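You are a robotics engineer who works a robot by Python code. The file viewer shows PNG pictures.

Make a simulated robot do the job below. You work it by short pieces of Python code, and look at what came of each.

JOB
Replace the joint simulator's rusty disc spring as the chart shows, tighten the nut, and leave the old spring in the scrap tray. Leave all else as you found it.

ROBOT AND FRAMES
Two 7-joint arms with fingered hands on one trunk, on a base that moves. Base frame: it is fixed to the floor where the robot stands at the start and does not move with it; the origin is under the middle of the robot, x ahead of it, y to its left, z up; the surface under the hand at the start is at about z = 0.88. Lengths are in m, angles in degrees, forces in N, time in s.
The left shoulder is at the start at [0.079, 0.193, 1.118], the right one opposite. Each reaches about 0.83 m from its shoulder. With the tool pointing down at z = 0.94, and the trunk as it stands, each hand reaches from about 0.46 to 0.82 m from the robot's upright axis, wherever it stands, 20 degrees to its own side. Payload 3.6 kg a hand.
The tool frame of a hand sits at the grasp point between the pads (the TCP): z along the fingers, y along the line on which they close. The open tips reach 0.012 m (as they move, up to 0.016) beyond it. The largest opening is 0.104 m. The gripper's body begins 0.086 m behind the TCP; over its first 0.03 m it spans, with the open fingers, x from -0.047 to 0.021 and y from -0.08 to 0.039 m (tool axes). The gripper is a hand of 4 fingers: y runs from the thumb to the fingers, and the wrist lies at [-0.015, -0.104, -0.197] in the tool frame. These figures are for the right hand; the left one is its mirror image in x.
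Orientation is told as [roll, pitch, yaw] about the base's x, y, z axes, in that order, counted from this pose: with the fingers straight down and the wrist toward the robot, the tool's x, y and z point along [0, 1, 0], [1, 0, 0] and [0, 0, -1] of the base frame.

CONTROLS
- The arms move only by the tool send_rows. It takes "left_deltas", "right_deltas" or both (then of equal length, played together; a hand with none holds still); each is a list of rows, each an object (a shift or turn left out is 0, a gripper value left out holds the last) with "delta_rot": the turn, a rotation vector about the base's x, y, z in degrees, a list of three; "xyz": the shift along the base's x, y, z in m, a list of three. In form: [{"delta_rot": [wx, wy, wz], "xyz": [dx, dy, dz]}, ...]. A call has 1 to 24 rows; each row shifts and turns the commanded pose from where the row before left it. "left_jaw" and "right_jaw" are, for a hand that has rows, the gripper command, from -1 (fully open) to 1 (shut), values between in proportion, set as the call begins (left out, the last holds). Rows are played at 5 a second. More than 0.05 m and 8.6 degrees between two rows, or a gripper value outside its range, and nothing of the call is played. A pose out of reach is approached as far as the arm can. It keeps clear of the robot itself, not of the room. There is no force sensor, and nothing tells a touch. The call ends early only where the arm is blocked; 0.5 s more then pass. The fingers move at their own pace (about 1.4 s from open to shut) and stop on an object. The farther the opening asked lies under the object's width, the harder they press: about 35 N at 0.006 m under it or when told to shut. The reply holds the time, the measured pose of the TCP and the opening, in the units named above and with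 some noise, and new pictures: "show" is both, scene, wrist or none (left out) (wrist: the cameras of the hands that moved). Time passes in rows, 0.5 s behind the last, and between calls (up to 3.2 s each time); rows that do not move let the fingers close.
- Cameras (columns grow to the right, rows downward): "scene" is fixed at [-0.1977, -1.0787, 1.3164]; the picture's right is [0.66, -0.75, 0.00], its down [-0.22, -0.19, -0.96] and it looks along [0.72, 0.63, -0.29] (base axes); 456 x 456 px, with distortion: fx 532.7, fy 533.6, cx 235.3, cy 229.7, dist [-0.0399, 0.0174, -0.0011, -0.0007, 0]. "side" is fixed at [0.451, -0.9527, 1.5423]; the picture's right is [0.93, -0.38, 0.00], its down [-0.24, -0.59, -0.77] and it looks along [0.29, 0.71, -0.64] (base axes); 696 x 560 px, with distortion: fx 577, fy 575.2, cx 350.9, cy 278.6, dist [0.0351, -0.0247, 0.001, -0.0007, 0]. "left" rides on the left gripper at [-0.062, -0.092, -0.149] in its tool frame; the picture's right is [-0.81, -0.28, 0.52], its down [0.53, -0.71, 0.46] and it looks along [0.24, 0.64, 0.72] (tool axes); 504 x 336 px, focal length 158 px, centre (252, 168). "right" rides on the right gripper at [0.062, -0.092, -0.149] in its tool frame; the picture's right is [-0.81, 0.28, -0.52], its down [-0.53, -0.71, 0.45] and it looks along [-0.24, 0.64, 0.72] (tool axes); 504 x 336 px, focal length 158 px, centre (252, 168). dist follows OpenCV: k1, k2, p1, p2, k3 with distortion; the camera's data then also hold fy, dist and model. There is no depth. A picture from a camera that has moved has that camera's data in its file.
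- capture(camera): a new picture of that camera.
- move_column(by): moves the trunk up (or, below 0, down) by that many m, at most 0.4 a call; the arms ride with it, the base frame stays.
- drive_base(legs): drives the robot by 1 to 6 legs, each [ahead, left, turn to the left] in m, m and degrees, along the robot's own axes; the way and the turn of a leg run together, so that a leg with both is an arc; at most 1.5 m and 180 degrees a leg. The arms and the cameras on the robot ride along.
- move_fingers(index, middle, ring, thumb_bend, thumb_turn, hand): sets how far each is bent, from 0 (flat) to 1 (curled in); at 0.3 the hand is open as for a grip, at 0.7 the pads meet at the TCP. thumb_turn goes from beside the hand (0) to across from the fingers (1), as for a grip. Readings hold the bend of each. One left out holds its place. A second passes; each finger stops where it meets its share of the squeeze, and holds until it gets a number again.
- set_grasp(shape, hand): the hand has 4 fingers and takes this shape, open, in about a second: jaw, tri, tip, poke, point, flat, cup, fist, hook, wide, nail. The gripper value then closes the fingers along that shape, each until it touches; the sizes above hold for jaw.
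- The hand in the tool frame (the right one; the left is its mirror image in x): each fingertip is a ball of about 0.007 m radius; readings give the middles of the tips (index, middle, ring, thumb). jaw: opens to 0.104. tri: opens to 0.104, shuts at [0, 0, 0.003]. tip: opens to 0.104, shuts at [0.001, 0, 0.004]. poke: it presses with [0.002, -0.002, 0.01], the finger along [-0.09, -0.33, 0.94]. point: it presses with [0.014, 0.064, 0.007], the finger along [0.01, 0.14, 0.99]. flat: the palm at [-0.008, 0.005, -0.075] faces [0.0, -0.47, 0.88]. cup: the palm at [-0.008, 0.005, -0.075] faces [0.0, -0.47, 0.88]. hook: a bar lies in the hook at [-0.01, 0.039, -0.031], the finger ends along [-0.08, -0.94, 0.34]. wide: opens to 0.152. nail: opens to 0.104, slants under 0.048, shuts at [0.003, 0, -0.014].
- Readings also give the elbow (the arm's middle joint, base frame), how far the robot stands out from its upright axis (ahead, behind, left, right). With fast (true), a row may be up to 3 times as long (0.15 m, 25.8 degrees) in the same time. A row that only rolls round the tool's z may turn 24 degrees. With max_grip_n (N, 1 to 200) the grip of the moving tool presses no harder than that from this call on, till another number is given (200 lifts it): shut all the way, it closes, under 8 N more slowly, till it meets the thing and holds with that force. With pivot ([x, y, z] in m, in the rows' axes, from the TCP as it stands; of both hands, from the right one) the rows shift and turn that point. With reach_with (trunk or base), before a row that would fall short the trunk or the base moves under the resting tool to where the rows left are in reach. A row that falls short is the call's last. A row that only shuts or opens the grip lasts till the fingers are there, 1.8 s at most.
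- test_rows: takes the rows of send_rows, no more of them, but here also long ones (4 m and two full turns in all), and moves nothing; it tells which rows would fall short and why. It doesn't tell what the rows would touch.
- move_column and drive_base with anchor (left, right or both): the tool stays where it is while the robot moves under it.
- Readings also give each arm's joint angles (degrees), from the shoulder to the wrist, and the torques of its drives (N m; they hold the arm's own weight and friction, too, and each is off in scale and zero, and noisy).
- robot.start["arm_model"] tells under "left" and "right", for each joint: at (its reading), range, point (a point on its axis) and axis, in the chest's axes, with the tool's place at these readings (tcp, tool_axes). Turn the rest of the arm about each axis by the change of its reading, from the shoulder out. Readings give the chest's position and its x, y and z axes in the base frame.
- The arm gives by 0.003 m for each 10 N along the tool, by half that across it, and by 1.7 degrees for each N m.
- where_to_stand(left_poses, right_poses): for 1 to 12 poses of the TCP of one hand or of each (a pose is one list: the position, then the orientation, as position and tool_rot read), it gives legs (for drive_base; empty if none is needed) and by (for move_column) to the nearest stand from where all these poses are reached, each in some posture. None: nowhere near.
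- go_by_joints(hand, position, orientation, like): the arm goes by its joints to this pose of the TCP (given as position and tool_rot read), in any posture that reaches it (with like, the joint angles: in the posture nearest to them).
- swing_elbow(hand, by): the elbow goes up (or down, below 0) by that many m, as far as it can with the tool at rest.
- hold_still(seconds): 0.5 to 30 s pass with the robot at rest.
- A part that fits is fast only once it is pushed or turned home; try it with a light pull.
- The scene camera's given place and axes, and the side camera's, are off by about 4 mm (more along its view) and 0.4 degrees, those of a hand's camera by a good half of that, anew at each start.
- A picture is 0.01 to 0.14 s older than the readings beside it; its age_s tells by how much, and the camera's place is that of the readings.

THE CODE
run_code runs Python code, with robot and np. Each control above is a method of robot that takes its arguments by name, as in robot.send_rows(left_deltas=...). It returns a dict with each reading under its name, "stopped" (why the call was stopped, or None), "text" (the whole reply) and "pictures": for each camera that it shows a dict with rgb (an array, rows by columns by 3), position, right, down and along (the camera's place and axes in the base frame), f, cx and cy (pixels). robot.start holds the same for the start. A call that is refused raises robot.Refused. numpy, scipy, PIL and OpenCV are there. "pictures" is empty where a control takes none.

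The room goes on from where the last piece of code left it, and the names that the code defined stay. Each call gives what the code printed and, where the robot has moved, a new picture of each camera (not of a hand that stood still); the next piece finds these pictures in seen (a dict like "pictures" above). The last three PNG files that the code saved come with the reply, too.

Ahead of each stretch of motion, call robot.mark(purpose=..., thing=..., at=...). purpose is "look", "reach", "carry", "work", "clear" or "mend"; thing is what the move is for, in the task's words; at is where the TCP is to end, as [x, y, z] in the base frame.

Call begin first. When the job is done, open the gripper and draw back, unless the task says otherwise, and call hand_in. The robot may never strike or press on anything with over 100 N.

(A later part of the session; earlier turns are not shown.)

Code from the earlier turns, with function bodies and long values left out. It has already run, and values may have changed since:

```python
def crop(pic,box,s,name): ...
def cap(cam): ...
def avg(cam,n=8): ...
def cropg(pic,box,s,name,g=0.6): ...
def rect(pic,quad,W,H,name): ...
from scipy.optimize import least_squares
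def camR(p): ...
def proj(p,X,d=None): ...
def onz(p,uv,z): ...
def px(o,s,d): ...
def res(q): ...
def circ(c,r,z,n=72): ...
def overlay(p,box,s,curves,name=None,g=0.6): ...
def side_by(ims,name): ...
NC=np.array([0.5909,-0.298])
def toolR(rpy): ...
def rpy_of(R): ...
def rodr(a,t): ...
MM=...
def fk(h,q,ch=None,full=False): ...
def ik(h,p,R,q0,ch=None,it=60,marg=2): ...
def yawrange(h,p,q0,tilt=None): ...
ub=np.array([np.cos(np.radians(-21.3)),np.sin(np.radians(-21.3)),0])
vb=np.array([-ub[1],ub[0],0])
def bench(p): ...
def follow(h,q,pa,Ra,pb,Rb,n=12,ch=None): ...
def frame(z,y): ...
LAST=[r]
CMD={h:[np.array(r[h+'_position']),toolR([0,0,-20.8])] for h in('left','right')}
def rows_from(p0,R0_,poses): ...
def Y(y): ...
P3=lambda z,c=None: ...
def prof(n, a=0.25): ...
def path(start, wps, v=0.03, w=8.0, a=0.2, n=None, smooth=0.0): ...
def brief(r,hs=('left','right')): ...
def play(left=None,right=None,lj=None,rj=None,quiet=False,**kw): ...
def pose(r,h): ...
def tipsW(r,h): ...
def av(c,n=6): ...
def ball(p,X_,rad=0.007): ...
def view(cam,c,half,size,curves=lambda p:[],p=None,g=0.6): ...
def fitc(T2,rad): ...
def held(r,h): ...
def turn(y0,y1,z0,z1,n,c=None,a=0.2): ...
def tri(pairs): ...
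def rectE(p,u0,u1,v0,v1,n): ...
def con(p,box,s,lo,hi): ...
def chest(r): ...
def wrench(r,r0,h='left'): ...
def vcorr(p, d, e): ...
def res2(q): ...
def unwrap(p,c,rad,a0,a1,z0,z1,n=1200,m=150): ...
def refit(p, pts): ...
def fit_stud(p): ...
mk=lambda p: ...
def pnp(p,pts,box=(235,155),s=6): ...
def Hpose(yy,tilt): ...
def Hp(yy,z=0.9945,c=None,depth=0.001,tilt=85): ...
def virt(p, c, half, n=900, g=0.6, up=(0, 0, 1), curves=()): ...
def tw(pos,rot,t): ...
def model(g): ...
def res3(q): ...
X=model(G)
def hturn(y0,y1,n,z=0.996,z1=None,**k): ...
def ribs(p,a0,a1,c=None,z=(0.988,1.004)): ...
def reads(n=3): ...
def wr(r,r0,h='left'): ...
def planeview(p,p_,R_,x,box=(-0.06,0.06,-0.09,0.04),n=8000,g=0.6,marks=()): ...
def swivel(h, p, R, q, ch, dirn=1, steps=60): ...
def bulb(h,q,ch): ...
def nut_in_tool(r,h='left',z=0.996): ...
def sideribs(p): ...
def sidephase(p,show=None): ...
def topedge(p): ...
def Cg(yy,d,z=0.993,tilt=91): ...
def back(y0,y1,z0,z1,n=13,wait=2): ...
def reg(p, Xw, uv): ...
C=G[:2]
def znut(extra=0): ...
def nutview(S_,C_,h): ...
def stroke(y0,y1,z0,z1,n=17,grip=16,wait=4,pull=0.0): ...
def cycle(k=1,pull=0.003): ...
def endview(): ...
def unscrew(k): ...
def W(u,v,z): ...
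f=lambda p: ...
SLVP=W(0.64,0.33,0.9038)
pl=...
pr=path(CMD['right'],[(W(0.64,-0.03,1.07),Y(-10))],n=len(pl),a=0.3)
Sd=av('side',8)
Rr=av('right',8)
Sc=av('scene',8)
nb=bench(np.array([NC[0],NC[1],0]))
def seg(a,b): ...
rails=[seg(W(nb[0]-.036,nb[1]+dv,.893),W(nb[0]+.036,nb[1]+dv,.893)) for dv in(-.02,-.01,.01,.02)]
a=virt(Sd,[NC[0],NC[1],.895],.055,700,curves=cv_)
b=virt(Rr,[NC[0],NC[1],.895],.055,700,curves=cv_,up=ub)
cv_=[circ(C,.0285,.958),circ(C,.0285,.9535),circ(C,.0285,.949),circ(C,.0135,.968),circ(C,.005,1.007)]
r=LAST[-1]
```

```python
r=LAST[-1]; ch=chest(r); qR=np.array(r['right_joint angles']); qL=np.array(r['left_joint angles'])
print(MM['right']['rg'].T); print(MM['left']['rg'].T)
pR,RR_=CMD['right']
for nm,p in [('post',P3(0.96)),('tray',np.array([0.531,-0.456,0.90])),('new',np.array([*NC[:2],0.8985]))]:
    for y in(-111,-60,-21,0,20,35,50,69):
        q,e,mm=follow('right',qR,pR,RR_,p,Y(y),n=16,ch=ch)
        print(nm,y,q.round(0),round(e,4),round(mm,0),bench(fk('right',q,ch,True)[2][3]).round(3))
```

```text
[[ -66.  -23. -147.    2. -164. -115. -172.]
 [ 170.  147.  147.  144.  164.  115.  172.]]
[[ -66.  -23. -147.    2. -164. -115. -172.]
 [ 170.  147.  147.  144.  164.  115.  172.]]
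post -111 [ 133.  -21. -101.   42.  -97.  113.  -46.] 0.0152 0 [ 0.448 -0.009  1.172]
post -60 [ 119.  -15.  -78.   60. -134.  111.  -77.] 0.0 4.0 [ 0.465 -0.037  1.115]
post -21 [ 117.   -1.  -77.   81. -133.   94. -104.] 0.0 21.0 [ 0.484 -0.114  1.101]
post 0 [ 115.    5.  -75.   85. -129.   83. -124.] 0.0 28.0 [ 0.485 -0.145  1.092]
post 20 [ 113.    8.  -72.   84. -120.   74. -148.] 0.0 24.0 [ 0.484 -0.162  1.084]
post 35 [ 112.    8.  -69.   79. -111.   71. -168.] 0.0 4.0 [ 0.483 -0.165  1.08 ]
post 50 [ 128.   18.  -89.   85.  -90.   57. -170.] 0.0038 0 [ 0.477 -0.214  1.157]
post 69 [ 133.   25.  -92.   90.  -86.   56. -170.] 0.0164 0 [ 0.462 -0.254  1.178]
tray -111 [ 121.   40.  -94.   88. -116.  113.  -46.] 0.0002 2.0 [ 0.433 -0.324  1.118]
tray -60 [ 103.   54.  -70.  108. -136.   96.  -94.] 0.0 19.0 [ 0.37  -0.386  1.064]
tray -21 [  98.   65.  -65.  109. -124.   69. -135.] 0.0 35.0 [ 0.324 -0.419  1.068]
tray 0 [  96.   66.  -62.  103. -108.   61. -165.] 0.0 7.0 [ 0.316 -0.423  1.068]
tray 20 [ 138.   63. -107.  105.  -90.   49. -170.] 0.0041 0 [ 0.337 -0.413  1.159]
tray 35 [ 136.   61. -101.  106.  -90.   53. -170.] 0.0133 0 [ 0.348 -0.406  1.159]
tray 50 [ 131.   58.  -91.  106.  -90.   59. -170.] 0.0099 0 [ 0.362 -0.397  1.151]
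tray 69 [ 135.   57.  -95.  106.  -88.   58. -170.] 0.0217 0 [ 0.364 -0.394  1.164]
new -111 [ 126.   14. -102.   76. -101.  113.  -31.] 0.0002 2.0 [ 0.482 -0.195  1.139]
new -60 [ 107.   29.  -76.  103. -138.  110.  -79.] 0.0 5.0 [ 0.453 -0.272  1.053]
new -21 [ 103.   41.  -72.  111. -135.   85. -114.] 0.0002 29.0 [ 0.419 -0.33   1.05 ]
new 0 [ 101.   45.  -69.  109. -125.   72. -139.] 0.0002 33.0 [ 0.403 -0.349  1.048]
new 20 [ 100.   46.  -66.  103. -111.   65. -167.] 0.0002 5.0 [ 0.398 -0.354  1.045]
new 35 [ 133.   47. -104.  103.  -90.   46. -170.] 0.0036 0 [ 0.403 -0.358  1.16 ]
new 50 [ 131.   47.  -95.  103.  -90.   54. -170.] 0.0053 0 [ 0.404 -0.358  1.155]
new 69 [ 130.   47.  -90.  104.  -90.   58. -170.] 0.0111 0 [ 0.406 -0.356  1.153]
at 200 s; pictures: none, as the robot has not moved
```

```python
pL,RL_=CMD['left']
NEW=np.array([*NC[:2],0.8985]); TR=np.array([0.531,-0.456,0.90])
for y in(-91,-101,-111,-121,-131):
    q,e,mm=follow('left',qL,pL,RL_,W(.62,.3,1.09),Y(-45),n=8,ch=ch)
    q,e,mm=follow('left',q,W(.62,.3,1.09),Y(-45),NEW+[0,0,.1],Y(y),n=12,ch=ch)
    q,e,mm=follow('left',q,NEW+[0,0,.1],Y(y),NEW,Y(y),n=4,ch=ch)
    print(y,q.round(0),round(e,4),round(mm),[x.round(3) for x in bulb('left',q,ch)])
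    if y==-101: qLn=q
qRt,e,mm=follow('right',qR,pR,RR_,TR+[0,0,.08],Y(-21),n=12,ch=ch); print(qRt.round(0))
qLu,e,mm=follow('left',qLn,NEW,Y(-101),NEW+[0,0,.1],Y(-101),n=4,ch=ch)
def hoframes(az,el,rl,rr):
    # axis a = right tool z; az from +v toward +u; rl, rr: rolls of y from +u toward up
    a=np.cos(np.radians(el))*(np.cos(np.radians(az))*vb+np.sin(np.radians(az))*ub)+np.sin(np.radians(el))*np.array([0,0,1.])
    e1=np.cross(a,[0,0,1.]); e1/=np.linalg.norm(e1); e2=np.cross(e1,a)
    yv=lambda t:np.cos(np.radians(t))*e1+np.sin(np.radians(t))*e2
    return frame(-a,yv(rl)),frame(a,yv(rr))
import itertools,time
t0=time.time(); res=[]
for (u,v,z),az,el in itertools.product([(.58,-.05,1.10),(.62,-.05,1.10),(.58,.02,1.12),(.62,.02,1.14)],(-20,0,20),(-20,0,20,35)):
    H=W(u,v,z); Lo={};Ro={}
    for t in range(-60,121,30):
        Rl,Rr_=hoframes(az,el,t,t)
        q,e,mm=follow('left',qLu,NEW+[0,0,.1],Y(-101),H,Rl,n=8,ch=ch)
        if e<.001 and mm>8: Lo[t]=(q,mm,Rl)
        q,e,mm=follow('right',qRt,TR+[0,0,.08],Y(-21),H,Rr_,n=8,ch=ch)
        if e<.001 and mm>8: Ro[t]=(q,mm,Rr_)
    for tl in Lo:
        for tr in Ro:
            if abs(tl-tr)==90:
                ql,ml,Rl=Lo[tl]; qr,mr,Rq=Ro[tr]
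                res.append((np.abs(ql-qLu).sum()+np.abs(qr-qRt).sum(),(u,v,z),az,el,tl,tr,ql,qr,ml,mr))
res.sort(key=lambda x:x[0]); print(len(res),time.time()-t0)
for x in res[:25]:
    print(round(x[0]),x[1:6],x[6].round(0),x[7].round(0),round(x[8]),round(x[9]),bulb('left',x[6],ch)[0].round(2),bulb('right',x[7],ch)[0].round(2))
```

```text
-91 [ 125.   13. -101.   77.  102.  -45.  -10.] 0.0 36 [array([0.587, 0.137, 1.112]), array([0.48 , 0.28 , 1.136])]
-101 [123.  11. -97.  71. 110. -50. -28.] 0.0 34 [array([0.598, 0.136, 1.107]), array([0.481, 0.272, 1.124])]
-111 [121.   9. -94.  64. 116. -57. -44.] 0.0 32 [array([0.609, 0.131, 1.104]), array([0.482, 0.258, 1.116])]
-121 [120.   5. -92.  55. 121. -65. -58.] 0.0 28 [array([0.62 , 0.121, 1.101]), array([0.483, 0.238, 1.11 ])]
-131 [119.   0. -91.  45. 124. -74. -71.] 0.0 23 [array([0.629, 0.107, 1.1  ]), array([0.482, 0.21 , 1.108])]
[ 106.   63.  -60.  108. -116.   80. -139.]
97 4.925204277038574
393 ((0.58, -0.05, 1.1), -20, 0, 60, -30) [108.  37. -98. 121. 111.  53. -12.] [  87.   62.  -42.  108.  -52.   54. -112.] 23 36 [0.47 0.23 1.02] [ 0.47 -0.33  1.1 ]
403 ((0.62, -0.05, 1.1), 20, 35, 60, -30) [106.  27. -63.  82. 144. -47. -41.] [  90.   68.  -76.  129.  -55.  -28. -102.] 20 15 [0.59 0.25 1.1 ] [ 0.41 -0.29  1.03]
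407 ((0.62, 0.02, 1.14), 0, 35, 60, -30) [113.  47. -69. 104. 134. -24. -20.] [ 81.  53. -52. 119. -66.   2. -89.] 30 25 [0.52 0.32 1.14] [ 0.46 -0.25  1.03]
408 ((0.62, -0.05, 1.1), 20, 35, 30, -60) [120.  35. -81.  95. 132. -28.   4.] [ 82.  70. -58. 125. -60.   1. -68.] 32 19 [0.55 0.26 1.14] [ 0.42 -0.31  1.05]
411 ((0.62, -0.05, 1.1), -20, 0, 60, -30) [ 85.  33. -69. 112. 102.  29. -12.] [  90.   55.  -42.   98.  -55.   59. -114.] 32 46 [0.48 0.22 0.98] [ 0.51 -0.32  1.1 ]
411 ((0.62, -0.05, 1.1), 0, 35, 60, -30) [113.  38. -76. 104. 123. -14. -13.] [  60.   55.  -31.  115.  -31.   18. -129.] 40 29 [0.53 0.26 1.11] [ 0.44 -0.3   0.99]
418 ((0.62, -0.05, 1.1), 20, 0, 0, 90) [108.  38. -79. 101. 149. -13.  22.] [  95.   61.  -78.  102. -134.  -53. -144.] 15 28 [0.54 0.27 1.08] [ 0.48 -0.31  1.01]
419 ((0.62, -0.05, 1.1), 0, 0, 30, -60) [ 86.  34. -62. 111. 137.   9.  -9.] [ 95.  59. -44. 108. -71.  63. -63.] 27 36 [0.49 0.24 1.01] [ 0.48 -0.31  1.13]
419 ((0.62, -0.05, 1.1), 0, -20, 30, -60) [ 59.  11. -35. 104. 153.  -9. -43.] [107.  51. -46. 106. -83.  84. -55.] 11 31 [0.47 0.18 0.92] [ 0.5  -0.28  1.18]
420 ((0.62, 0.02, 1.14), 20, 20, 30, -60) [109.  44. -67.  96. 149. -32.  -9.] [  89.   53.  -44.  128. -117.   41.   -8.] 15 16 [0.54 0.32 1.12] [ 0.45 -0.25  1.1 ]
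422 ((0.62, -0.05, 1.1), 20, 20, 30, -60) [106.  35. -70.  95. 143. -25.  -8.] [ 84.  70. -49. 126. -97.  24. -29.] 21 18 [0.55 0.26 1.08] [ 0.42 -0.31  1.09]
424 ((0.62, -0.05, 1.1), 0, 20, 60, -30) [ 91.  34. -57. 103. 135. -15. -35.] [  73.   64.  -41.  116.  -52.   20. -107.] 29 28 [0.53 0.26 1.04] [ 0.44 -0.32  1.05]
427 ((0.62, 0.02, 1.14), -20, 0, 60, -30) [ 69.  34. -40. 119. 118.   6. -30.] [ 96.  45. -43. 100. -67.  57. -99.] 25 44 [0.46 0.27 0.99] [ 0.53 -0.27  1.12]
432 ((0.62, -0.05, 1.1), 0, 0, 90, 0) [ 74.  13. -35.  83. 155. -50. -91.] [  76.   66.  -43.  118.  -66.   15. -126.] 9 26 [0.55 0.2  0.95] [ 0.44 -0.32  1.06]
433 ((0.58, -0.05, 1.1), 20, 0, 0, 90) [111.  42. -83. 111. 147.  -6.  26.] [  75.   64.  -57.  112. -141.  -46. -141.] 17 23 [0.51 0.27 1.08] [ 0.45 -0.32  1.  ]
434 ((0.62, -0.05, 1.1), -20, -20, 30, -60) [ 50.   3. -35. 112. 108.   9. -19.] [110.  45. -48.  91. -74.  91. -81.] 26 24 [0.42 0.14 0.91] [ 0.54 -0.28  1.18]
436 ((0.62, 0.02, 1.14), 0, 20, 60, -30) [ 94.  44. -53. 105. 145. -21. -36.] [ 86.  55. -49. 120. -95.  19. -61.] 19 24 [0.52 0.32 1.08] [ 0.46 -0.27  1.07]
436 ((0.58, -0.05, 1.1), -20, -20, 30, -60) [ 64.  21. -59. 120. 107.  37.  -7.] [108.  51. -47. 102. -71.  88. -76.] 24 27 [0.42 0.17 0.93] [ 0.51 -0.29  1.19]
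436 ((0.58, -0.05, 1.1), 0, -20, 30, -60) [ 54.  13. -36. 113. 148.  -5. -40.] [106.  57. -46. 116. -81.  82. -50.] 16 28 [0.43 0.18 0.91] [ 0.47 -0.29  1.19]
437 ((0.58, 0.02, 1.12), 0, 35, 60, -30) [112.  53. -72. 115. 130. -18. -16.] [ 76.  58. -54. 127. -61.  -3. -97.] 29 17 [0.49 0.33 1.13] [ 0.43 -0.26  1.02]
437 ((0.62, 0.02, 1.14), 0, 35, 90, 0) [105.  37. -55.  89. 146. -49. -60.] [  60.   35.  -33.  118.  -62.   -1. -135.] 18 26 [0.56 0.31 1.12] [ 0.45 -0.21  0.96]
439 ((0.62, 0.02, 1.14), 20, 0, 0, 90) [112.  48. -76. 103. 155. -21.  22.] [  79.   47.  -50.  107. -151.  -31. -134.] 9 13 [0.52 0.33 1.11] [ 0.49 -0.25  1.01]
439 ((0.62, -0.05, 1.1), 0, 0, 60, -30) [ 69.  18. -38.  98. 148. -23. -60.] [ 87.  66. -45. 117. -78.  37. -83.] 16 27 [0.51 0.21 0.95] [ 0.45 -0.32  1.11]
440 ((0.58, -0.05, 1.1), 0, 35, 60, -30) [120.  43. -86. 114. 115.  -5.  -0.] [  53.   60.  -28.  123.  -21.   14. -139.] 30 21 [0.5  0.27 1.13] [ 0.4  -0.31  1.  ]
446 ((0.62, 0.02, 1.14), 0, 20, 30, -60) [ 137.   52. -104.  116.  125.    7.   27.] [ 91.  51. -44. 112. -70.  44. -57.] 28 32 [0.49 0.32 1.16] [ 0.49 -0.27  1.1 ]
at 200 s; pictures: none, as the robot has not moved
```

```python
t0=time.time(); res=[]
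for (u,v,z),az,el in itertools.product([(.62,-.03,1.10),(.65,-.03,1.10),(.62,-.03,1.14),(.65,0.0,1.14),(.65,-.06,1.12)],(0,10,20,30),(0,10,20,30)):
    H=W(u,v,z); Lo={};Ro={}
    for t in (15,30,45,60,75):
        Rl,Rr_=hoframes(az,el,t,t-90)
        ql,e,ml=follow('left',qLu,NEW+[0,0,.1],Y(-101),H,Rl,n=8,ch=ch)
        if e>.001 or ml<10: continue
        qr,e,mr=follow('right',qRt,TR+[0,0,.08],Y(-21),H,Rr_,n=8,ch=ch)
        if e>.001 or mr<10: continue
        bl,br=bulb('left',ql,ch),bulb('right',qr,ch)
        sc=min(-ql[5],qr[5],ml*1.5,mr*1.5,(min(bl[0][2],br[0][2],bl[1][2],br[1][2])-0.97)*400)
        res.append((sc,(u,v,z),az,el,t,ql,qr,ml,mr,bl,br))
res.sort(key=lambda x:-x[0]); print(len(res),time.time()-t0)
for x in res[:16]:
    print(round(x[0]),x[1:5],x[5].round(0),x[6].round(0),round(x[7]),round(x[8]),x[9][0].round(2),x[10][0].round(2))
```

```text
236 5.128190517425537
29 ((0.65, 0.0, 1.14), 20, 20, 15) [119.  41. -78.  92. 143. -30.  13.] [ 93.  54. -46. 116. -88.  42. -23.] 21 28 [0.56 0.3  1.15] [ 0.48 -0.27  1.12]
29 ((0.65, -0.06, 1.12), 20, 20, 30) [109.  30. -69.  86. 144. -29.  -9.] [ 87.  66. -47. 119. -88.  29. -38.] 20 25 [0.58 0.25 1.1 ] [ 0.44 -0.32  1.1 ]
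27 ((0.65, -0.06, 1.12), 30, 20, 15) [115.  27. -75.  78. 146. -39.   4.] [ 89.  66. -47. 122. -95.  34. -14.] 18 22 [0.6  0.24 1.13] [ 0.44 -0.31  1.11]
26 ((0.65, -0.06, 1.12), 20, 30, 15) [127.  32. -87.  90. 131. -26.  23.] [ 82.  63. -44. 114. -59.  28. -54.] 33 30 [0.57 0.25 1.17] [ 0.46 -0.32  1.08]
26 ((0.65, -0.03, 1.1), 20, 20, 30) [105.  34. -68.  87. 147. -32. -13.] [  85.   61.  -48.  121. -101.   29.  -28.] 17 23 [0.57 0.27 1.08] [ 0.45 -0.29  1.08]
25 ((0.62, -0.03, 1.14), 20, 20, 30) [111.  38. -70.  96. 145. -27.  -4.] [  89.   65.  -46.  127. -102.   32.  -20.] 19 17 [0.55 0.28 1.12] [ 0.43 -0.3   1.11]
25 ((0.65, 0.0, 1.14), 20, 30, 15) [127.  40. -84.  91. 135. -33.  19.] [ 89.  56. -49. 117. -83.  27. -30.] 29 27 [0.56 0.3  1.18] [ 0.47 -0.27  1.09]
25 ((0.65, -0.03, 1.1), 20, 20, 15) [115.  37. -79.  92. 141. -25.  11.] [ 87.  59. -46. 115. -80.  37. -35.] 23 29 [0.56 0.28 1.11] [ 0.47 -0.3   1.09]
25 ((0.62, -0.03, 1.1), 20, 20, 30) [105.  38. -69.  96. 145. -27. -10.] [  83.   66.  -48.  127. -106.   27.  -21.] 19 17 [0.55 0.28 1.08] [ 0.43 -0.3   1.08]
24 ((0.65, -0.03, 1.1), 30, 20, 15) [113.  31. -74.  80. 148. -41.  -0.] [  86.   60.  -47.  124. -107.   35.   -6.] 16 20 [0.59 0.27 1.11] [ 0.45 -0.28  1.09]
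24 ((0.65, 0.0, 1.14), 10, 20, 45) [102.  38. -61.  93. 147. -27. -24.] [ 89.  55. -47. 118. -99.  29. -43.] 17 26 [0.56 0.3  1.1 ] [ 0.47 -0.27  1.09]
23 ((0.62, -0.03, 1.14), 20, 30, 15) [131.  40. -88.  99. 130. -26.  28.] [ 87.  65. -48. 122. -72.  23. -36.] 34 22 [0.54 0.28 1.19] [ 0.44 -0.31  1.1 ]
23 ((0.65, 0.0, 1.14), 20, 20, 30) [110.  37. -68.  87. 149. -35. -10.] [  90.   54.  -45.  121. -108.   38.  -18.] 15 23 [0.57 0.3  1.12] [ 0.46 -0.26  1.1 ]
23 ((0.65, -0.03, 1.1), 20, 10, 15) [105.  36. -72.  91. 149. -24.   2.] [ 92.  57. -45. 115. -85.  51. -28.] 15 29 [0.56 0.28 1.08] [ 0.47 -0.29  1.12]
23 ((0.65, -0.06, 1.12), 20, 20, 15) [119.  33. -81.  90. 138. -23.  16.] [ 88.  63. -44. 113. -71.  39. -41.] 26 31 [0.57 0.25 1.13] [ 0.46 -0.32  1.11]
22 ((0.65, -0.06, 1.12), 20, 20, 45) [102.  25. -61.  79. 149. -39. -31.] [  82.   66.  -45.  124. -115.   23.  -26.] 15 20 [0.59 0.24 1.08] [ 0.43 -0.31  1.08]
at 200 s; pictures: none, as the robot has not moved
```

```python
LW=(W(0.61,0.40,1.06),Y(-45))
pl=[CMD['left']]*3+path(CMD['left'],[(CMD['left'][0]+[0,0,0.05],Y(-21)),LW],v=0.028,w=5,smooth=0.6)
ZR=0.9597
pr=[CMD['right']]*7+path(CMD['right'],[(P3(1.06),Y(-10)),(P3(1.0),Y(-10)),(P3(ZR),Y(-10))],v=0.026,w=6,a=0.3,smooth=0.8)
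print(len(pl),len(pr))
for i in range(len(pr)): print(i,bench(pl[min(i,len(pl)-1)][0]).round(3),bench(pr[i][0]).round(3))
t=robot.test_rows(left_deltas=rows_from(*CMD['left'],pl+[pl[-1]]*(len(pr)-len(pl))),right_deltas=rows_from(*CMD['right'],pr)); print(t['text'] if isinstance(t,dict) else t)
```

```text
12 24
0 [0.64  0.33  0.903] [ 0.64 -0.03  1.07]
1 [0.64  0.33  0.903] [ 0.64 -0.03  1.07]
2 [0.64  0.33  0.903] [ 0.64 -0.03  1.07]
3 [0.64 0.33 0.91] [ 0.64 -0.03  1.07]
4 [0.64  0.33  0.931] [ 0.64 -0.03  1.07]
5 [0.638 0.334 0.956] [ 0.64 -0.03  1.07]
6 [0.633 0.345 0.977] [ 0.64 -0.03  1.07]
7 [0.628 0.359 0.997] [ 0.64  -0.027  1.07 ]
8 [0.622 0.372 1.017] [ 0.641 -0.02   1.07 ]
9 [0.616 0.385 1.038] [ 0.642 -0.007  1.069]
10 [0.612 0.396 1.054] [0.644 0.01  1.068]
11 [0.61 0.4  1.06] [0.646 0.033 1.067]
12 [0.61 0.4  1.06] [0.648 0.059 1.066]
13 [0.61 0.4  1.06] [0.651 0.085 1.064]
14 [0.61 0.4  1.06] [0.653 0.11  1.063]
15 [0.61 0.4  1.06] [0.656 0.136 1.062]
16 [0.61 0.4  1.06] [0.658 0.161 1.06 ]
17 [0.61 0.4  1.06] [0.659 0.175 1.048]
18 [0.61 0.4  1.06] [0.66  0.177 1.023]
19 [0.61 0.4  1.06] [0.66  0.177 1.   ]
20 [0.61 0.4  1.06] [0.66  0.177 0.983]
21 [0.61 0.4  1.06] [0.66  0.177 0.97 ]
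22 [0.61 0.4  1.06] [0.66  0.177 0.962]
23 [0.61 0.4  1.06] [0.66  0.177 0.96 ]
every row is in reach
left fingertips at the last pose, as now bent (base frame): [[0.723, 0.128, 1.057], [0.736, 0.141, 1.057], [0.728, 0.172, 1.127], [0.696, 0.171, 1.058]]
right fingertips at the last pose, as now bent (base frame): [[0.724, -0.073, 0.956], [0.721, -0.091, 0.956], [0.666, -0.097, 1.015], [0.631, -0.066, 0.957]]
at 200 s; pictures: scene, side
```

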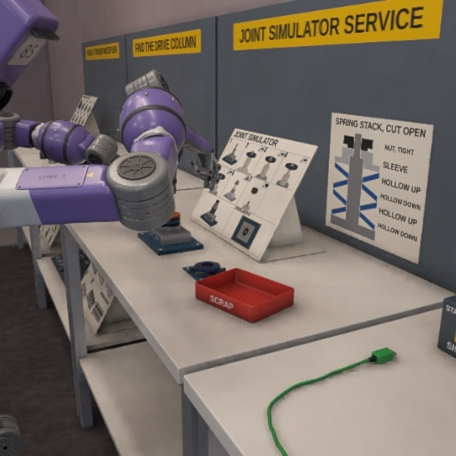

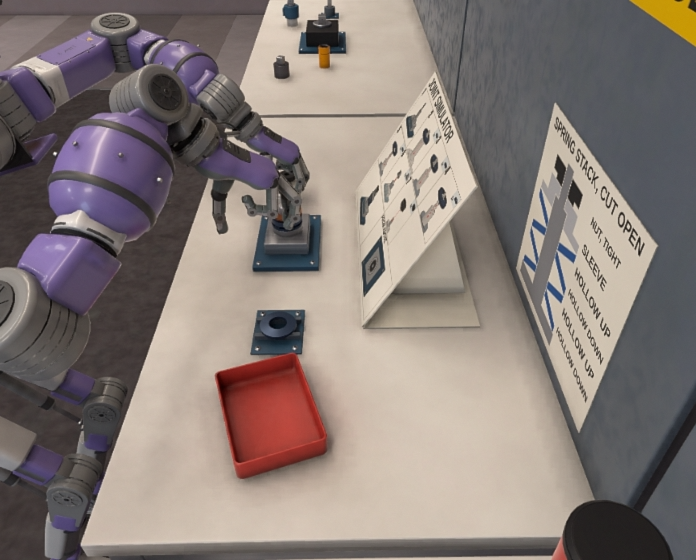

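```python
robot.mark(purpose='reach',thing='rusty disc spring',at=[float(x) for x in P3(ZR)])
r=play(left=pl,right=pr,lj=-0.5,rj=-0.5)
Sd=av('side',6); Rr=av('right',6); Ll=av('left',6); Sc=av('scene',6)
T=tipsW(r,'right'); print(T.round(4))
def cvs(p): return [circ(C,.0285,.958),circ(C,.0285,.9535)]+[ball(p,T[i]) for i in(0,1,3)]
side_by([virt(p,P3(.96),.06,650,curves=cvs(p)) for p in(Sd,Rr)],'a.png')
side_by([virt(p,P3(.96),.06,650,curves=cvs(p)) for p in(Sc,Ll)],'b.png')
```

```text
t 206.4 stopped None
left [0.714, 0.1495, 1.0607] [0.0, 0.0, -44.5] w 0.0761 err mm [ 0.4 -1.6  0.7]
  tips [[-0.0096, 0.0463, 0.0046], [0.0084, 0.0458, 0.0045], [0.0254, -0.0068, -0.0553], [-0.0004, -0.0475, 0.0033]] bend [0.4, 0.4, 0.95, 0.41, 0.99]
  q [150.6, 76.5, -98.6, 98.7, 100.2, -71.2, -0.4] tau [10.65, -6.27, 9.36, -2.05, 0.06, 0.55, 0.02]
right [0.6776, -0.0729, 0.9591] [-0.2, 0.1, -10.1] w 0.0785 err mm [-1.1  2.  -0.6]
  tips [[0.0086, 0.0461, 0.0038], [-0.0093, 0.0465, 0.004], [-0.0253, -0.0073, -0.0548], [-0.0002, -0.0473, 0.0037]] bend [0.4, 0.4, 0.95, 0.39, 0.99]
  q [117.8, 2.5, -77.9, 83.9, -129.5, 87.4, -113.1] tau [14.94, -0.18, 7.1, -0.6, -0.45, -0.53, 0.22]
[[ 0.7245 -0.0725  0.9552]
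 [ 0.7217 -0.0902  0.9551]
 [ 0.6661 -0.0964  1.014 ]
 [ 0.631  -0.0648  0.9555]]
at 206 s; pictures: scene, right, left, side, a.png, b.png
```

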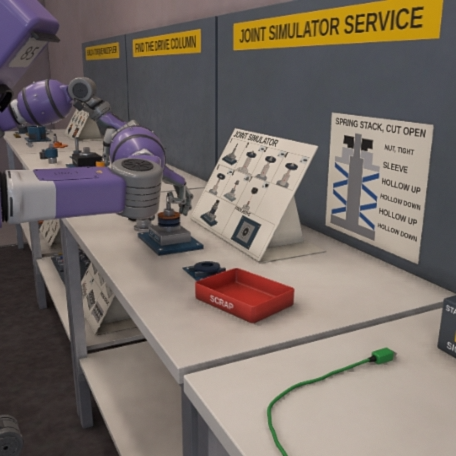

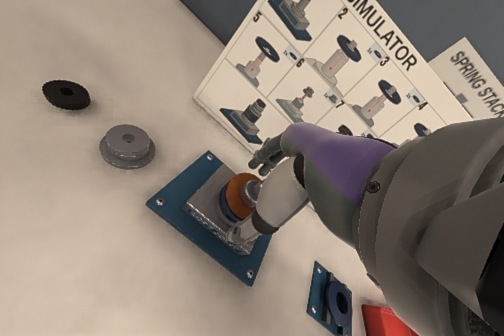

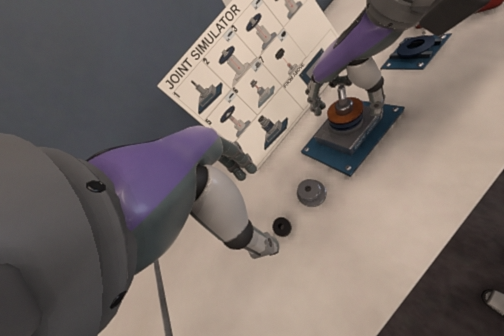

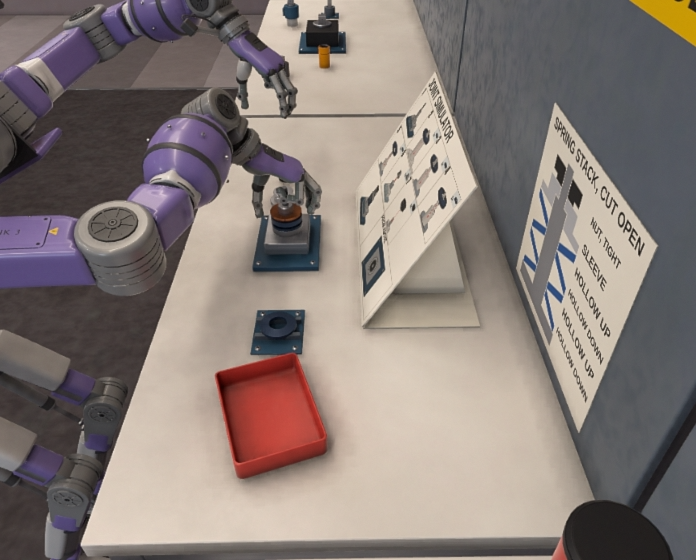

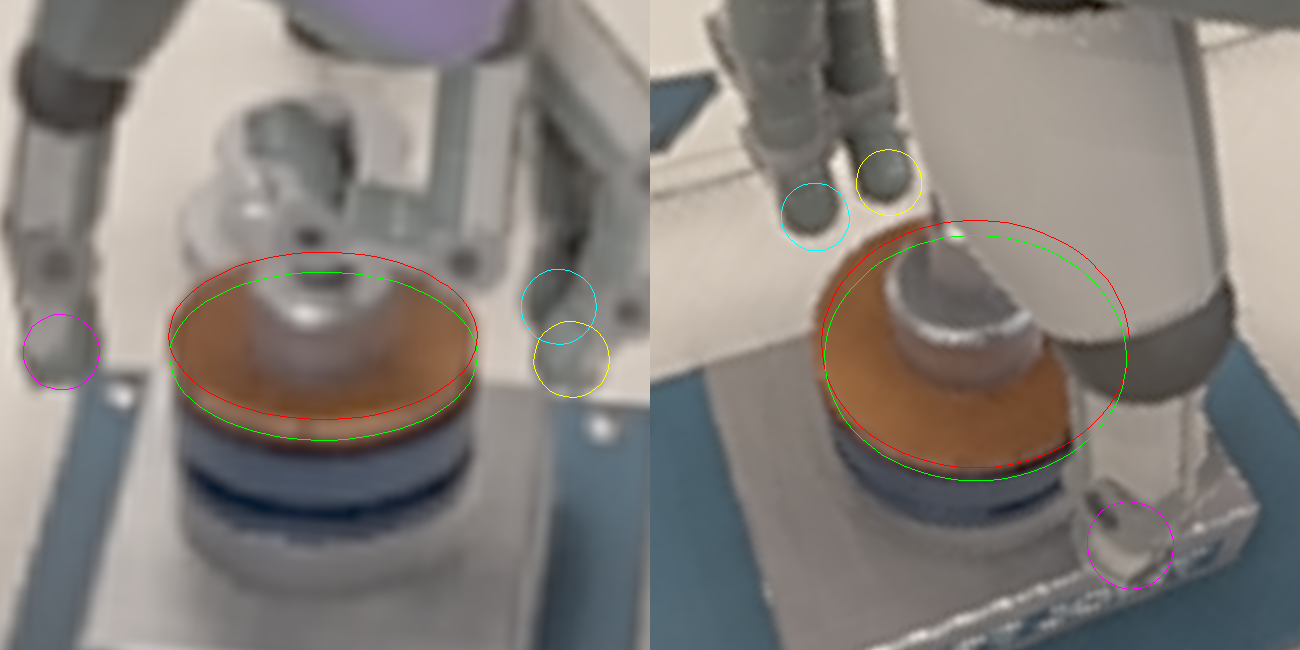

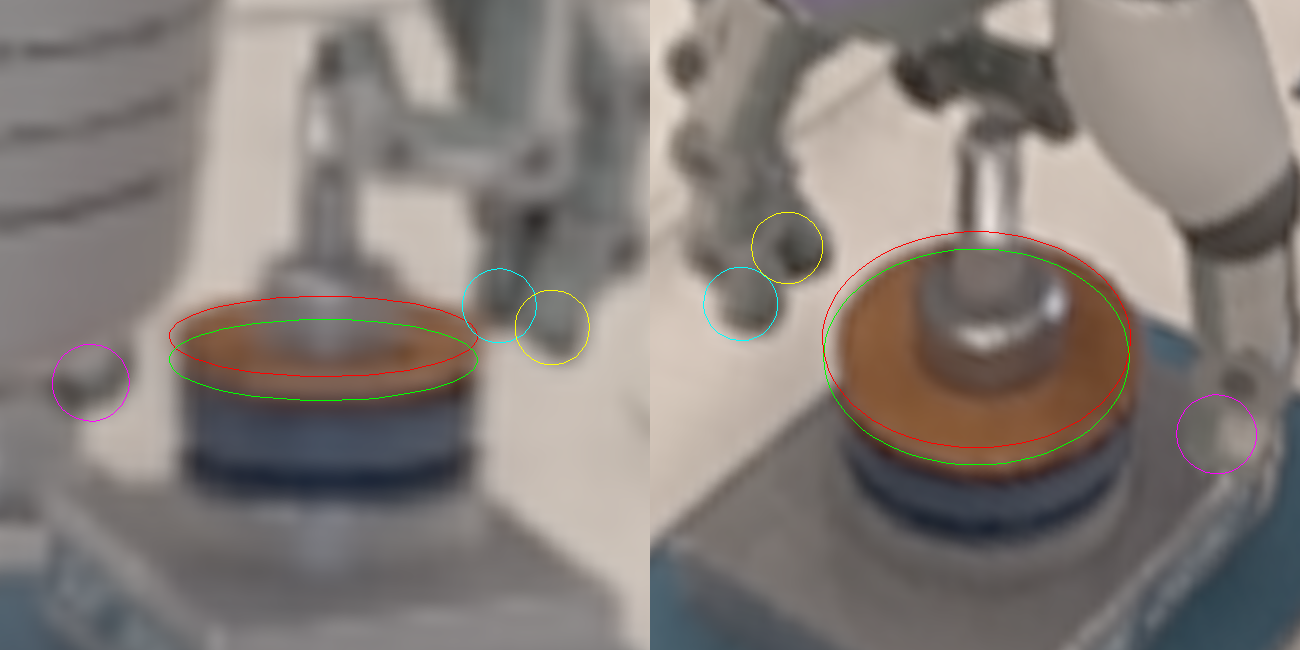

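```python
OR=np.array([0.0008,-0.0018,0.0])
robot.mark(purpose='reach',thing='rusty disc spring',at=[float(x) for x in P3(ZR)+OR])
r=play(right=[(P3(ZR)+OR,Y(-10))]*5,rj=1,max_grip_n=16); ct=held(r,'right')
rg0=r; Rref_old=av('right',6)
if 0.050<r['right_width']<0.060:
    robot.mark(purpose='carry',thing='rusty disc spring',at=[float(x) for x in P3(1.04)])
    zs=[0.962,0.966,0.971,0.977,0.985,0.996,1.010,1.024,1.035,1.04]
    r=play(right=[(P3(z)+OR,Y(-10)) for z in zs]); ct=held(r,'right')
Sd=av('side',6); Rr=av('right',6); Ll=av('left',6); Sc=av('scene',6)
side_by([virt(p,P3(.995),.075,650) for p in(Sd,Ll)],'a.png')
side_by([virt(p,P3(.995),.075,650) for p in(Sc,Rr)],'b.png')
```

```text
t 207.9 stopped None
right [0.6798, -0.0764, 0.9593] [-0.2, 0.1, -10.1] w 0.0526 err mm [ 0.3  0.3 -0.4]
  tips [[0.0082, 0.0328, 0.0043], [-0.0085, 0.0326, 0.0038], [-0.0253, -0.0073, -0.0548], [0.0, -0.0351, 0.0032]] bend [0.5, 0.5, 0.95, 0.49, 1.0]
  q [117.8, 2.7, -77.9, 83.9, -129.4, 87.3, -113.4] tau [14.94, -1.23, 6.94, -0.12, -0.2, -0.53, 0.22]
centre in tool [ 0.0002 -0.0007  0.0036] radius 0.0344 world [ 0.6792 -0.076   0.9557]
t 210.3 stopped None
right [0.6789, -0.0753, 1.0399] [-0.2, 0.1, -10.1] w 0.0478 err mm [-0.6  1.4 -0.1]
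  tips [[0.0087, 0.031, 0.0035], [-0.0087, 0.0301, 0.0035], [-0.0257, -0.0049, -0.0652], [-0.0008, -0.0342, 0.0028]] bend [0.52, 0.52, 1.0, 0.51, 1.0]
  q [126.0, 1.0, -72.9, 79.5, -122.7, 92.0, -117.5] tau [15.06, 0.93, 7.06, -0.75, -0.48, -0.48, 0.21]
centre in tool [ 0.0016 -0.0013  0.0032] radius 0.033 world [ 0.6779 -0.0735  1.0367]
at 210 s; pictures: scene, right, side, a.png, b.png
```

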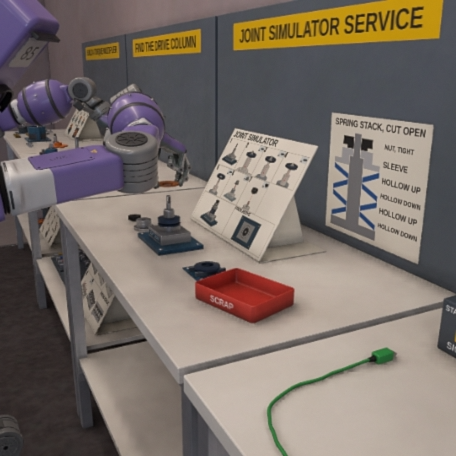

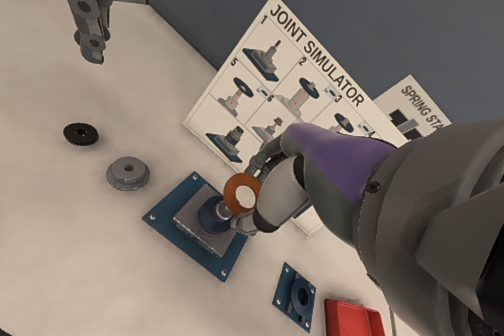

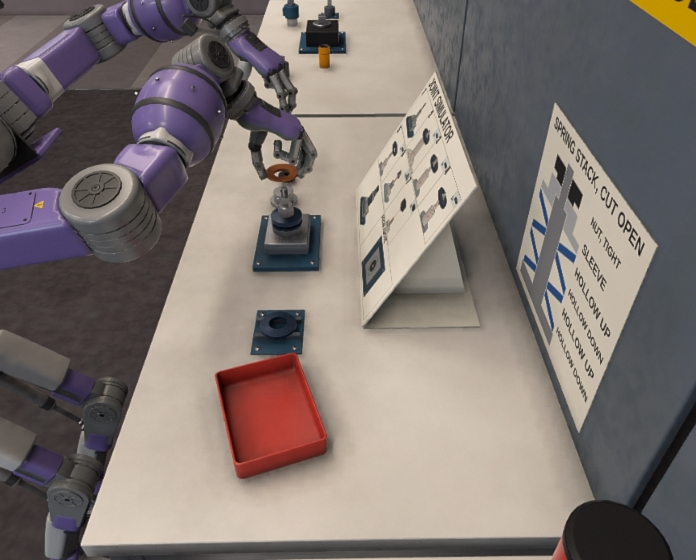

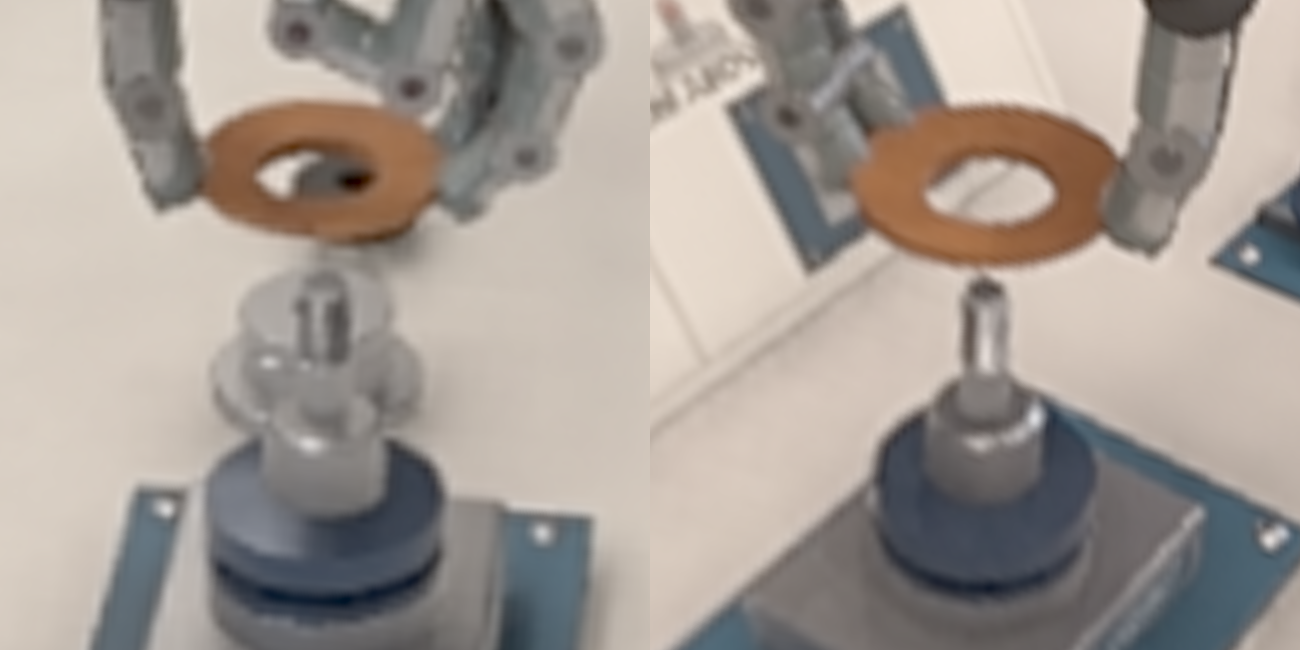

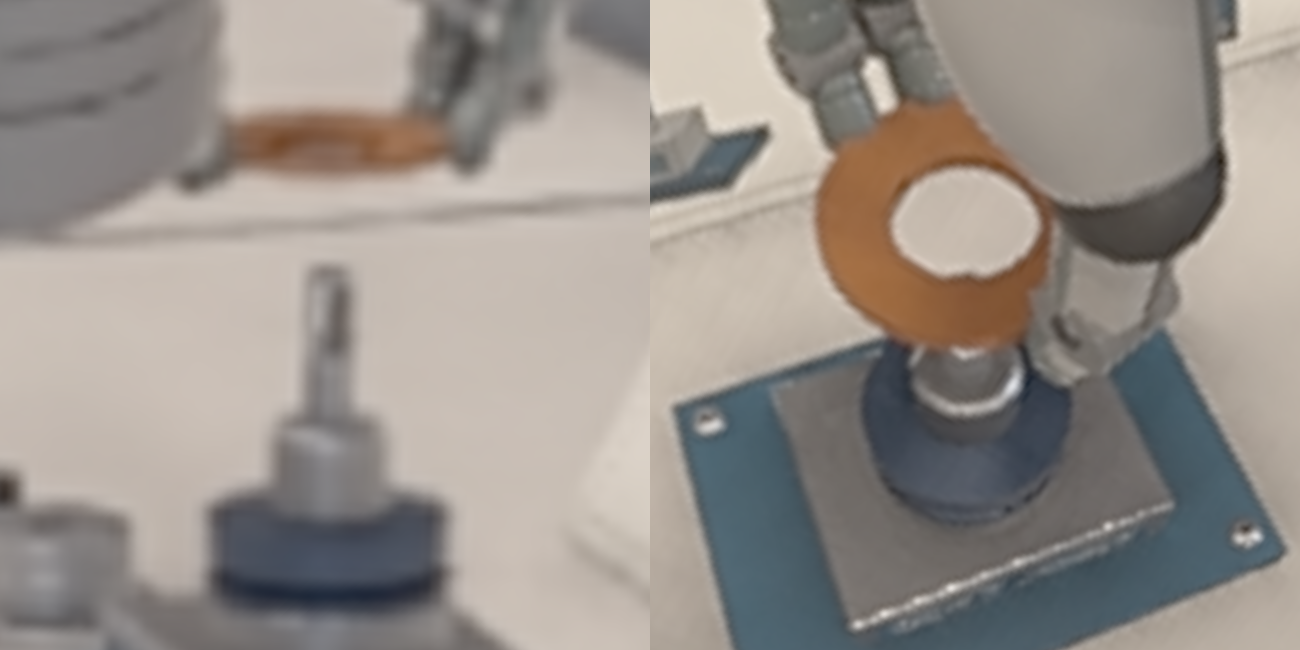

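```python
Sd=av('side',16); Rr=av('right',12); Ll=av('left',12); Sc=av('scene',16)
BARE=dict(side=Sd,right=Rr,left=Ll,scene=Sc); rb=r
def ruler(p,c,rad,zs):
    d=np.array(p['position'][:2])-c[:2]; d/=np.linalg.norm(d); s=np.array([-d[1],d[0]])
    return [np.array([[*(c[:2]+d*rad+s*k),z] for k in(-.004,.004)]) for z in zs]
zs=np.arange(0.92,0.961,0.005)
side_by([virt(p,P3(.945),.04,700,g=0.45,curves=ruler(p,C,.028,zs)) for p in(Sc,Sd)],'a.png')
side_by([virt(p,P3(.945),.04,700,g=0.45,curves=ruler(p,C,.028,zs)) for p in(Ll,Rr)],'b.png')
side_by([virt(p,[*NC[:2],.895],.04,700,g=0.45,curves=ruler(p,NC,.028,[.885,.89,.895,.9])) for p in(Sc,Sd)],'c.png')
```

```text
at 210 s; pictures: a.png, b.png, c.png
```

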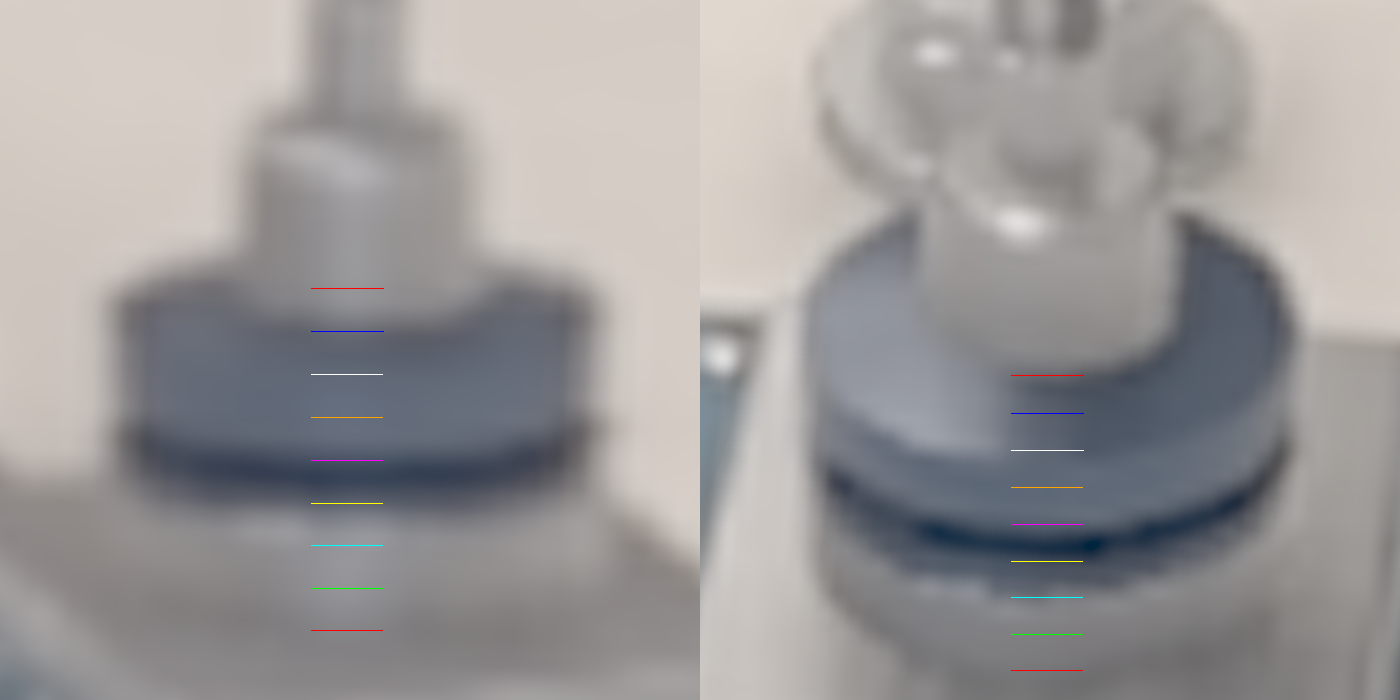

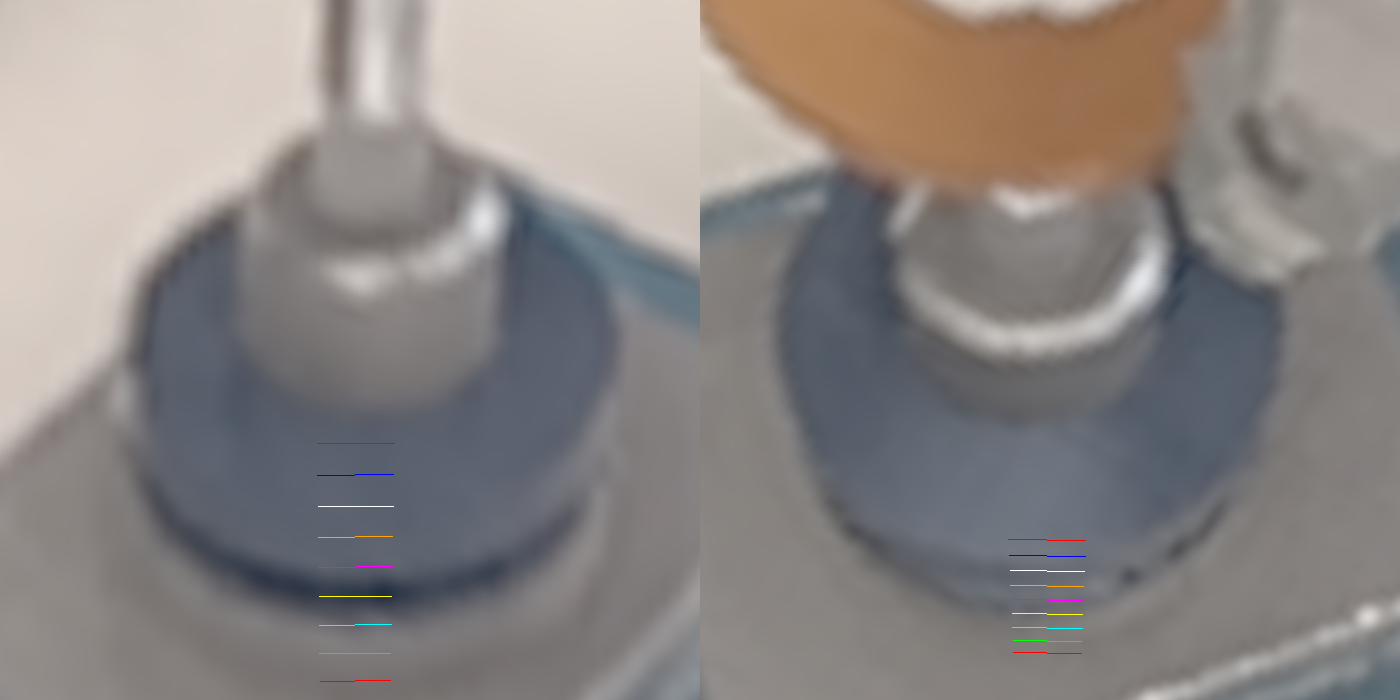

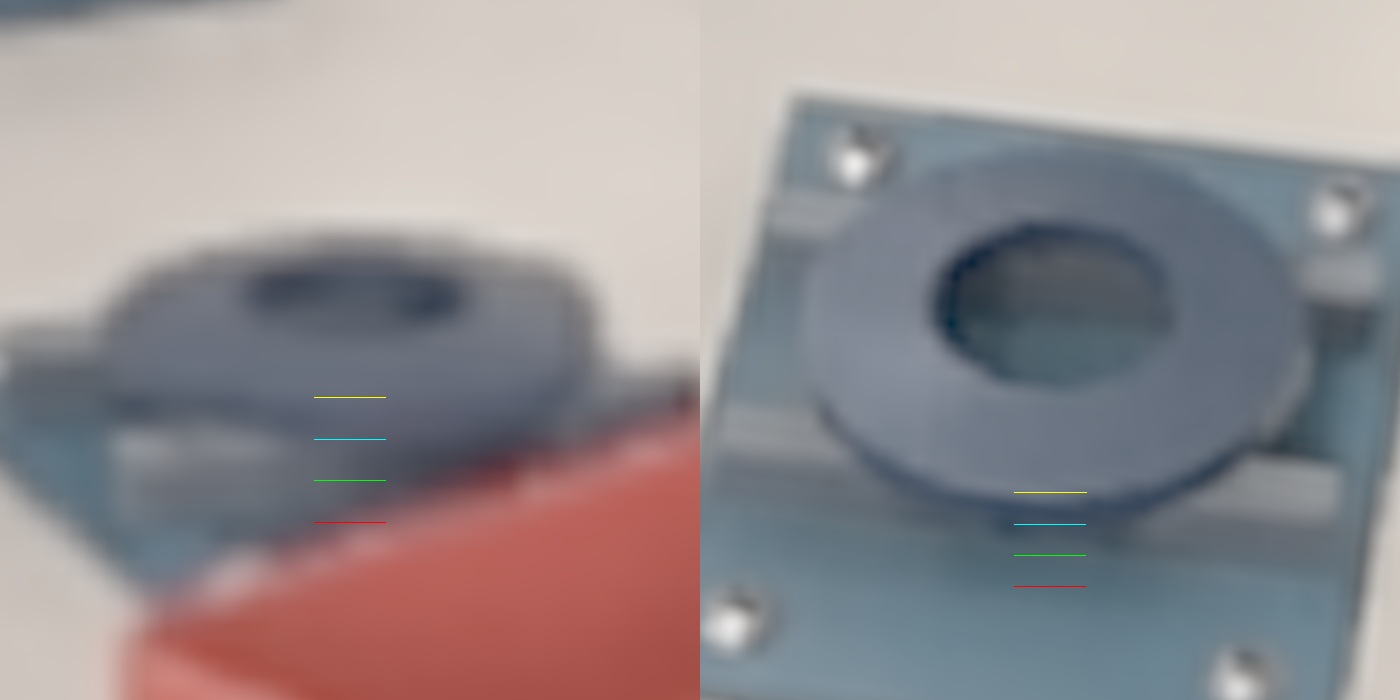

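```python
from scipy.ndimage import map_coordinates
def edgefit(items,x0,free,iters=4,rng=2.0,verbose=True):
    # items: list of (pic, fn(x)->Nx3 points of a curve, mask fn(points)->bool, weight); edges found along the normals
    x=np.array(x0,float)
    for it in range(iters):
        obs=[]
        for p,fn,mk,wt in items:
            P_=fn(x); uv=proj(p,P_); tg=np.gradient(uv,axis=0); nr=np.stack([tg[:,1],-tg[:,0]],1); nr/=np.linalg.norm(nr,axis=1)[:,None]
            m=mk(P_); s=np.linspace(-rng,rng,41); q=uv[:,None]+s[None,:,None]*nr[:,None]
            im=np.sqrt(np.clip(p['f32'],0,255)); pr_=np.stack([map_coordinates(im[...,k],[q[...,1]-.5,q[...,0]-.5],order=3,mode='nearest') for k in range(3)],-1)
            g=np.linalg.norm(np.gradient(pr_,axis=1),axis=2); k=g.argmax(1); ok=m&(k>1)&(k<39)
            obs.append((p,fn,np.where(ok)[0],(uv+s[k][:,None]*nr)[ok],nr[ok],wt))
        def res(y):
            xx=x.copy(); xx[free]=y
            return np.concatenate([wt*((proj(p,fn(xx))[i]-e)*n_).sum(1) for p,fn,i,e,n_,wt in obs])
        s_=least_squares(res,x[free],loss='soft_l1',f_scale=0.2,x_scale=0.001); x[free]=s_.x
    if verbose: print(x.round(4),'rms',np.sqrt(np.mean(s_.fun**2)).round(2),[len(o[2]) for o in obs])
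    return x
allm=lambda P_:np.ones(len(P_),bool)
def far(p,c,lim=0.0): 
    d=np.array(p['position'][:2])-c[:2]; d/=np.linalg.norm(d); return lambda P_:((P_[:,:2]-c[:2])@d)/np.linalg.norm(P_[:,:2]-c[:2],axis=1)<lim
def near(p,c,lim=0.0): 
    f=far(p,c,lim); return lambda P_:~f(P_)
NCa=np.array(NC[:2])
# x = cx, cy, z of the hole's top edge, hole radius, z of the rim's top edge, rim radius
hole=lambda x:circ(x,x[3],x[2]); rim=lambda x:circ(x,x[5],x[4]); rimb=lambda x:circ(x,x[5],x[4]-.0045)
x0=[*NCa,0.902,0.0137,0.899,0.028]
it=[(Sd,hole,allm,1),(Sd,rim,far(Sd,NCa,0),1),(Sd,rimb,near(Sd,NCa,0.3),1),(Sc,hole,allm,1),(Sc,rim,far(Sc,NCa,0.2),1),(Rr,hole,allm,.6),(Rr,rim,far(Rr,NCa,0),.6),(Rr,rimb,near(Rr,NCa,0.3),.6)]
xs=edgefit(it,x0,[0,1,2,3,4,5],rng=1.5)
xs2=edgefit(it[:5],x0,[0,1,2,3,4,5],rng=1.5)
cv_=[hole(xs),rim(xs),rimb(xs)]
side_by([virt(p,[*NCa,.897],.04,460,g=0.5,curves=cv_) for p in(Sc,Sd,Rr)],'c.png')
# the rusty spring in the hand
pT,RT=pose(rb,'right'); c0=pT+RT@np.array([0,-.001,.0035])
holeb=lambda x:circ(x,x[3],x[2]-.0045)
x1=[c0[0],c0[1],c0[2]-.0003,0.0138,c0[2]+.0022,0.028]
cv_=[hole(x1),holeb(x1),rim(x1),rimb(x1)]
side_by([virt(p,c0,.04,460,g=0.6,curves=cv_) for p in(Sd,Ll,Rr)],'d.png')
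```

```text
[ 0.5919 -0.2976  0.9017  0.0137  0.8994  0.028 ] rms 0.46 [72, 29, 17, 59, 40, 72, 21, 25]
[ 0.5914 -0.298   0.9023  0.0138  0.8992  0.0287] rms 0.43 [72, 29, 16, 63, 39]
at 210 s; pictures: c.png, d.png
```

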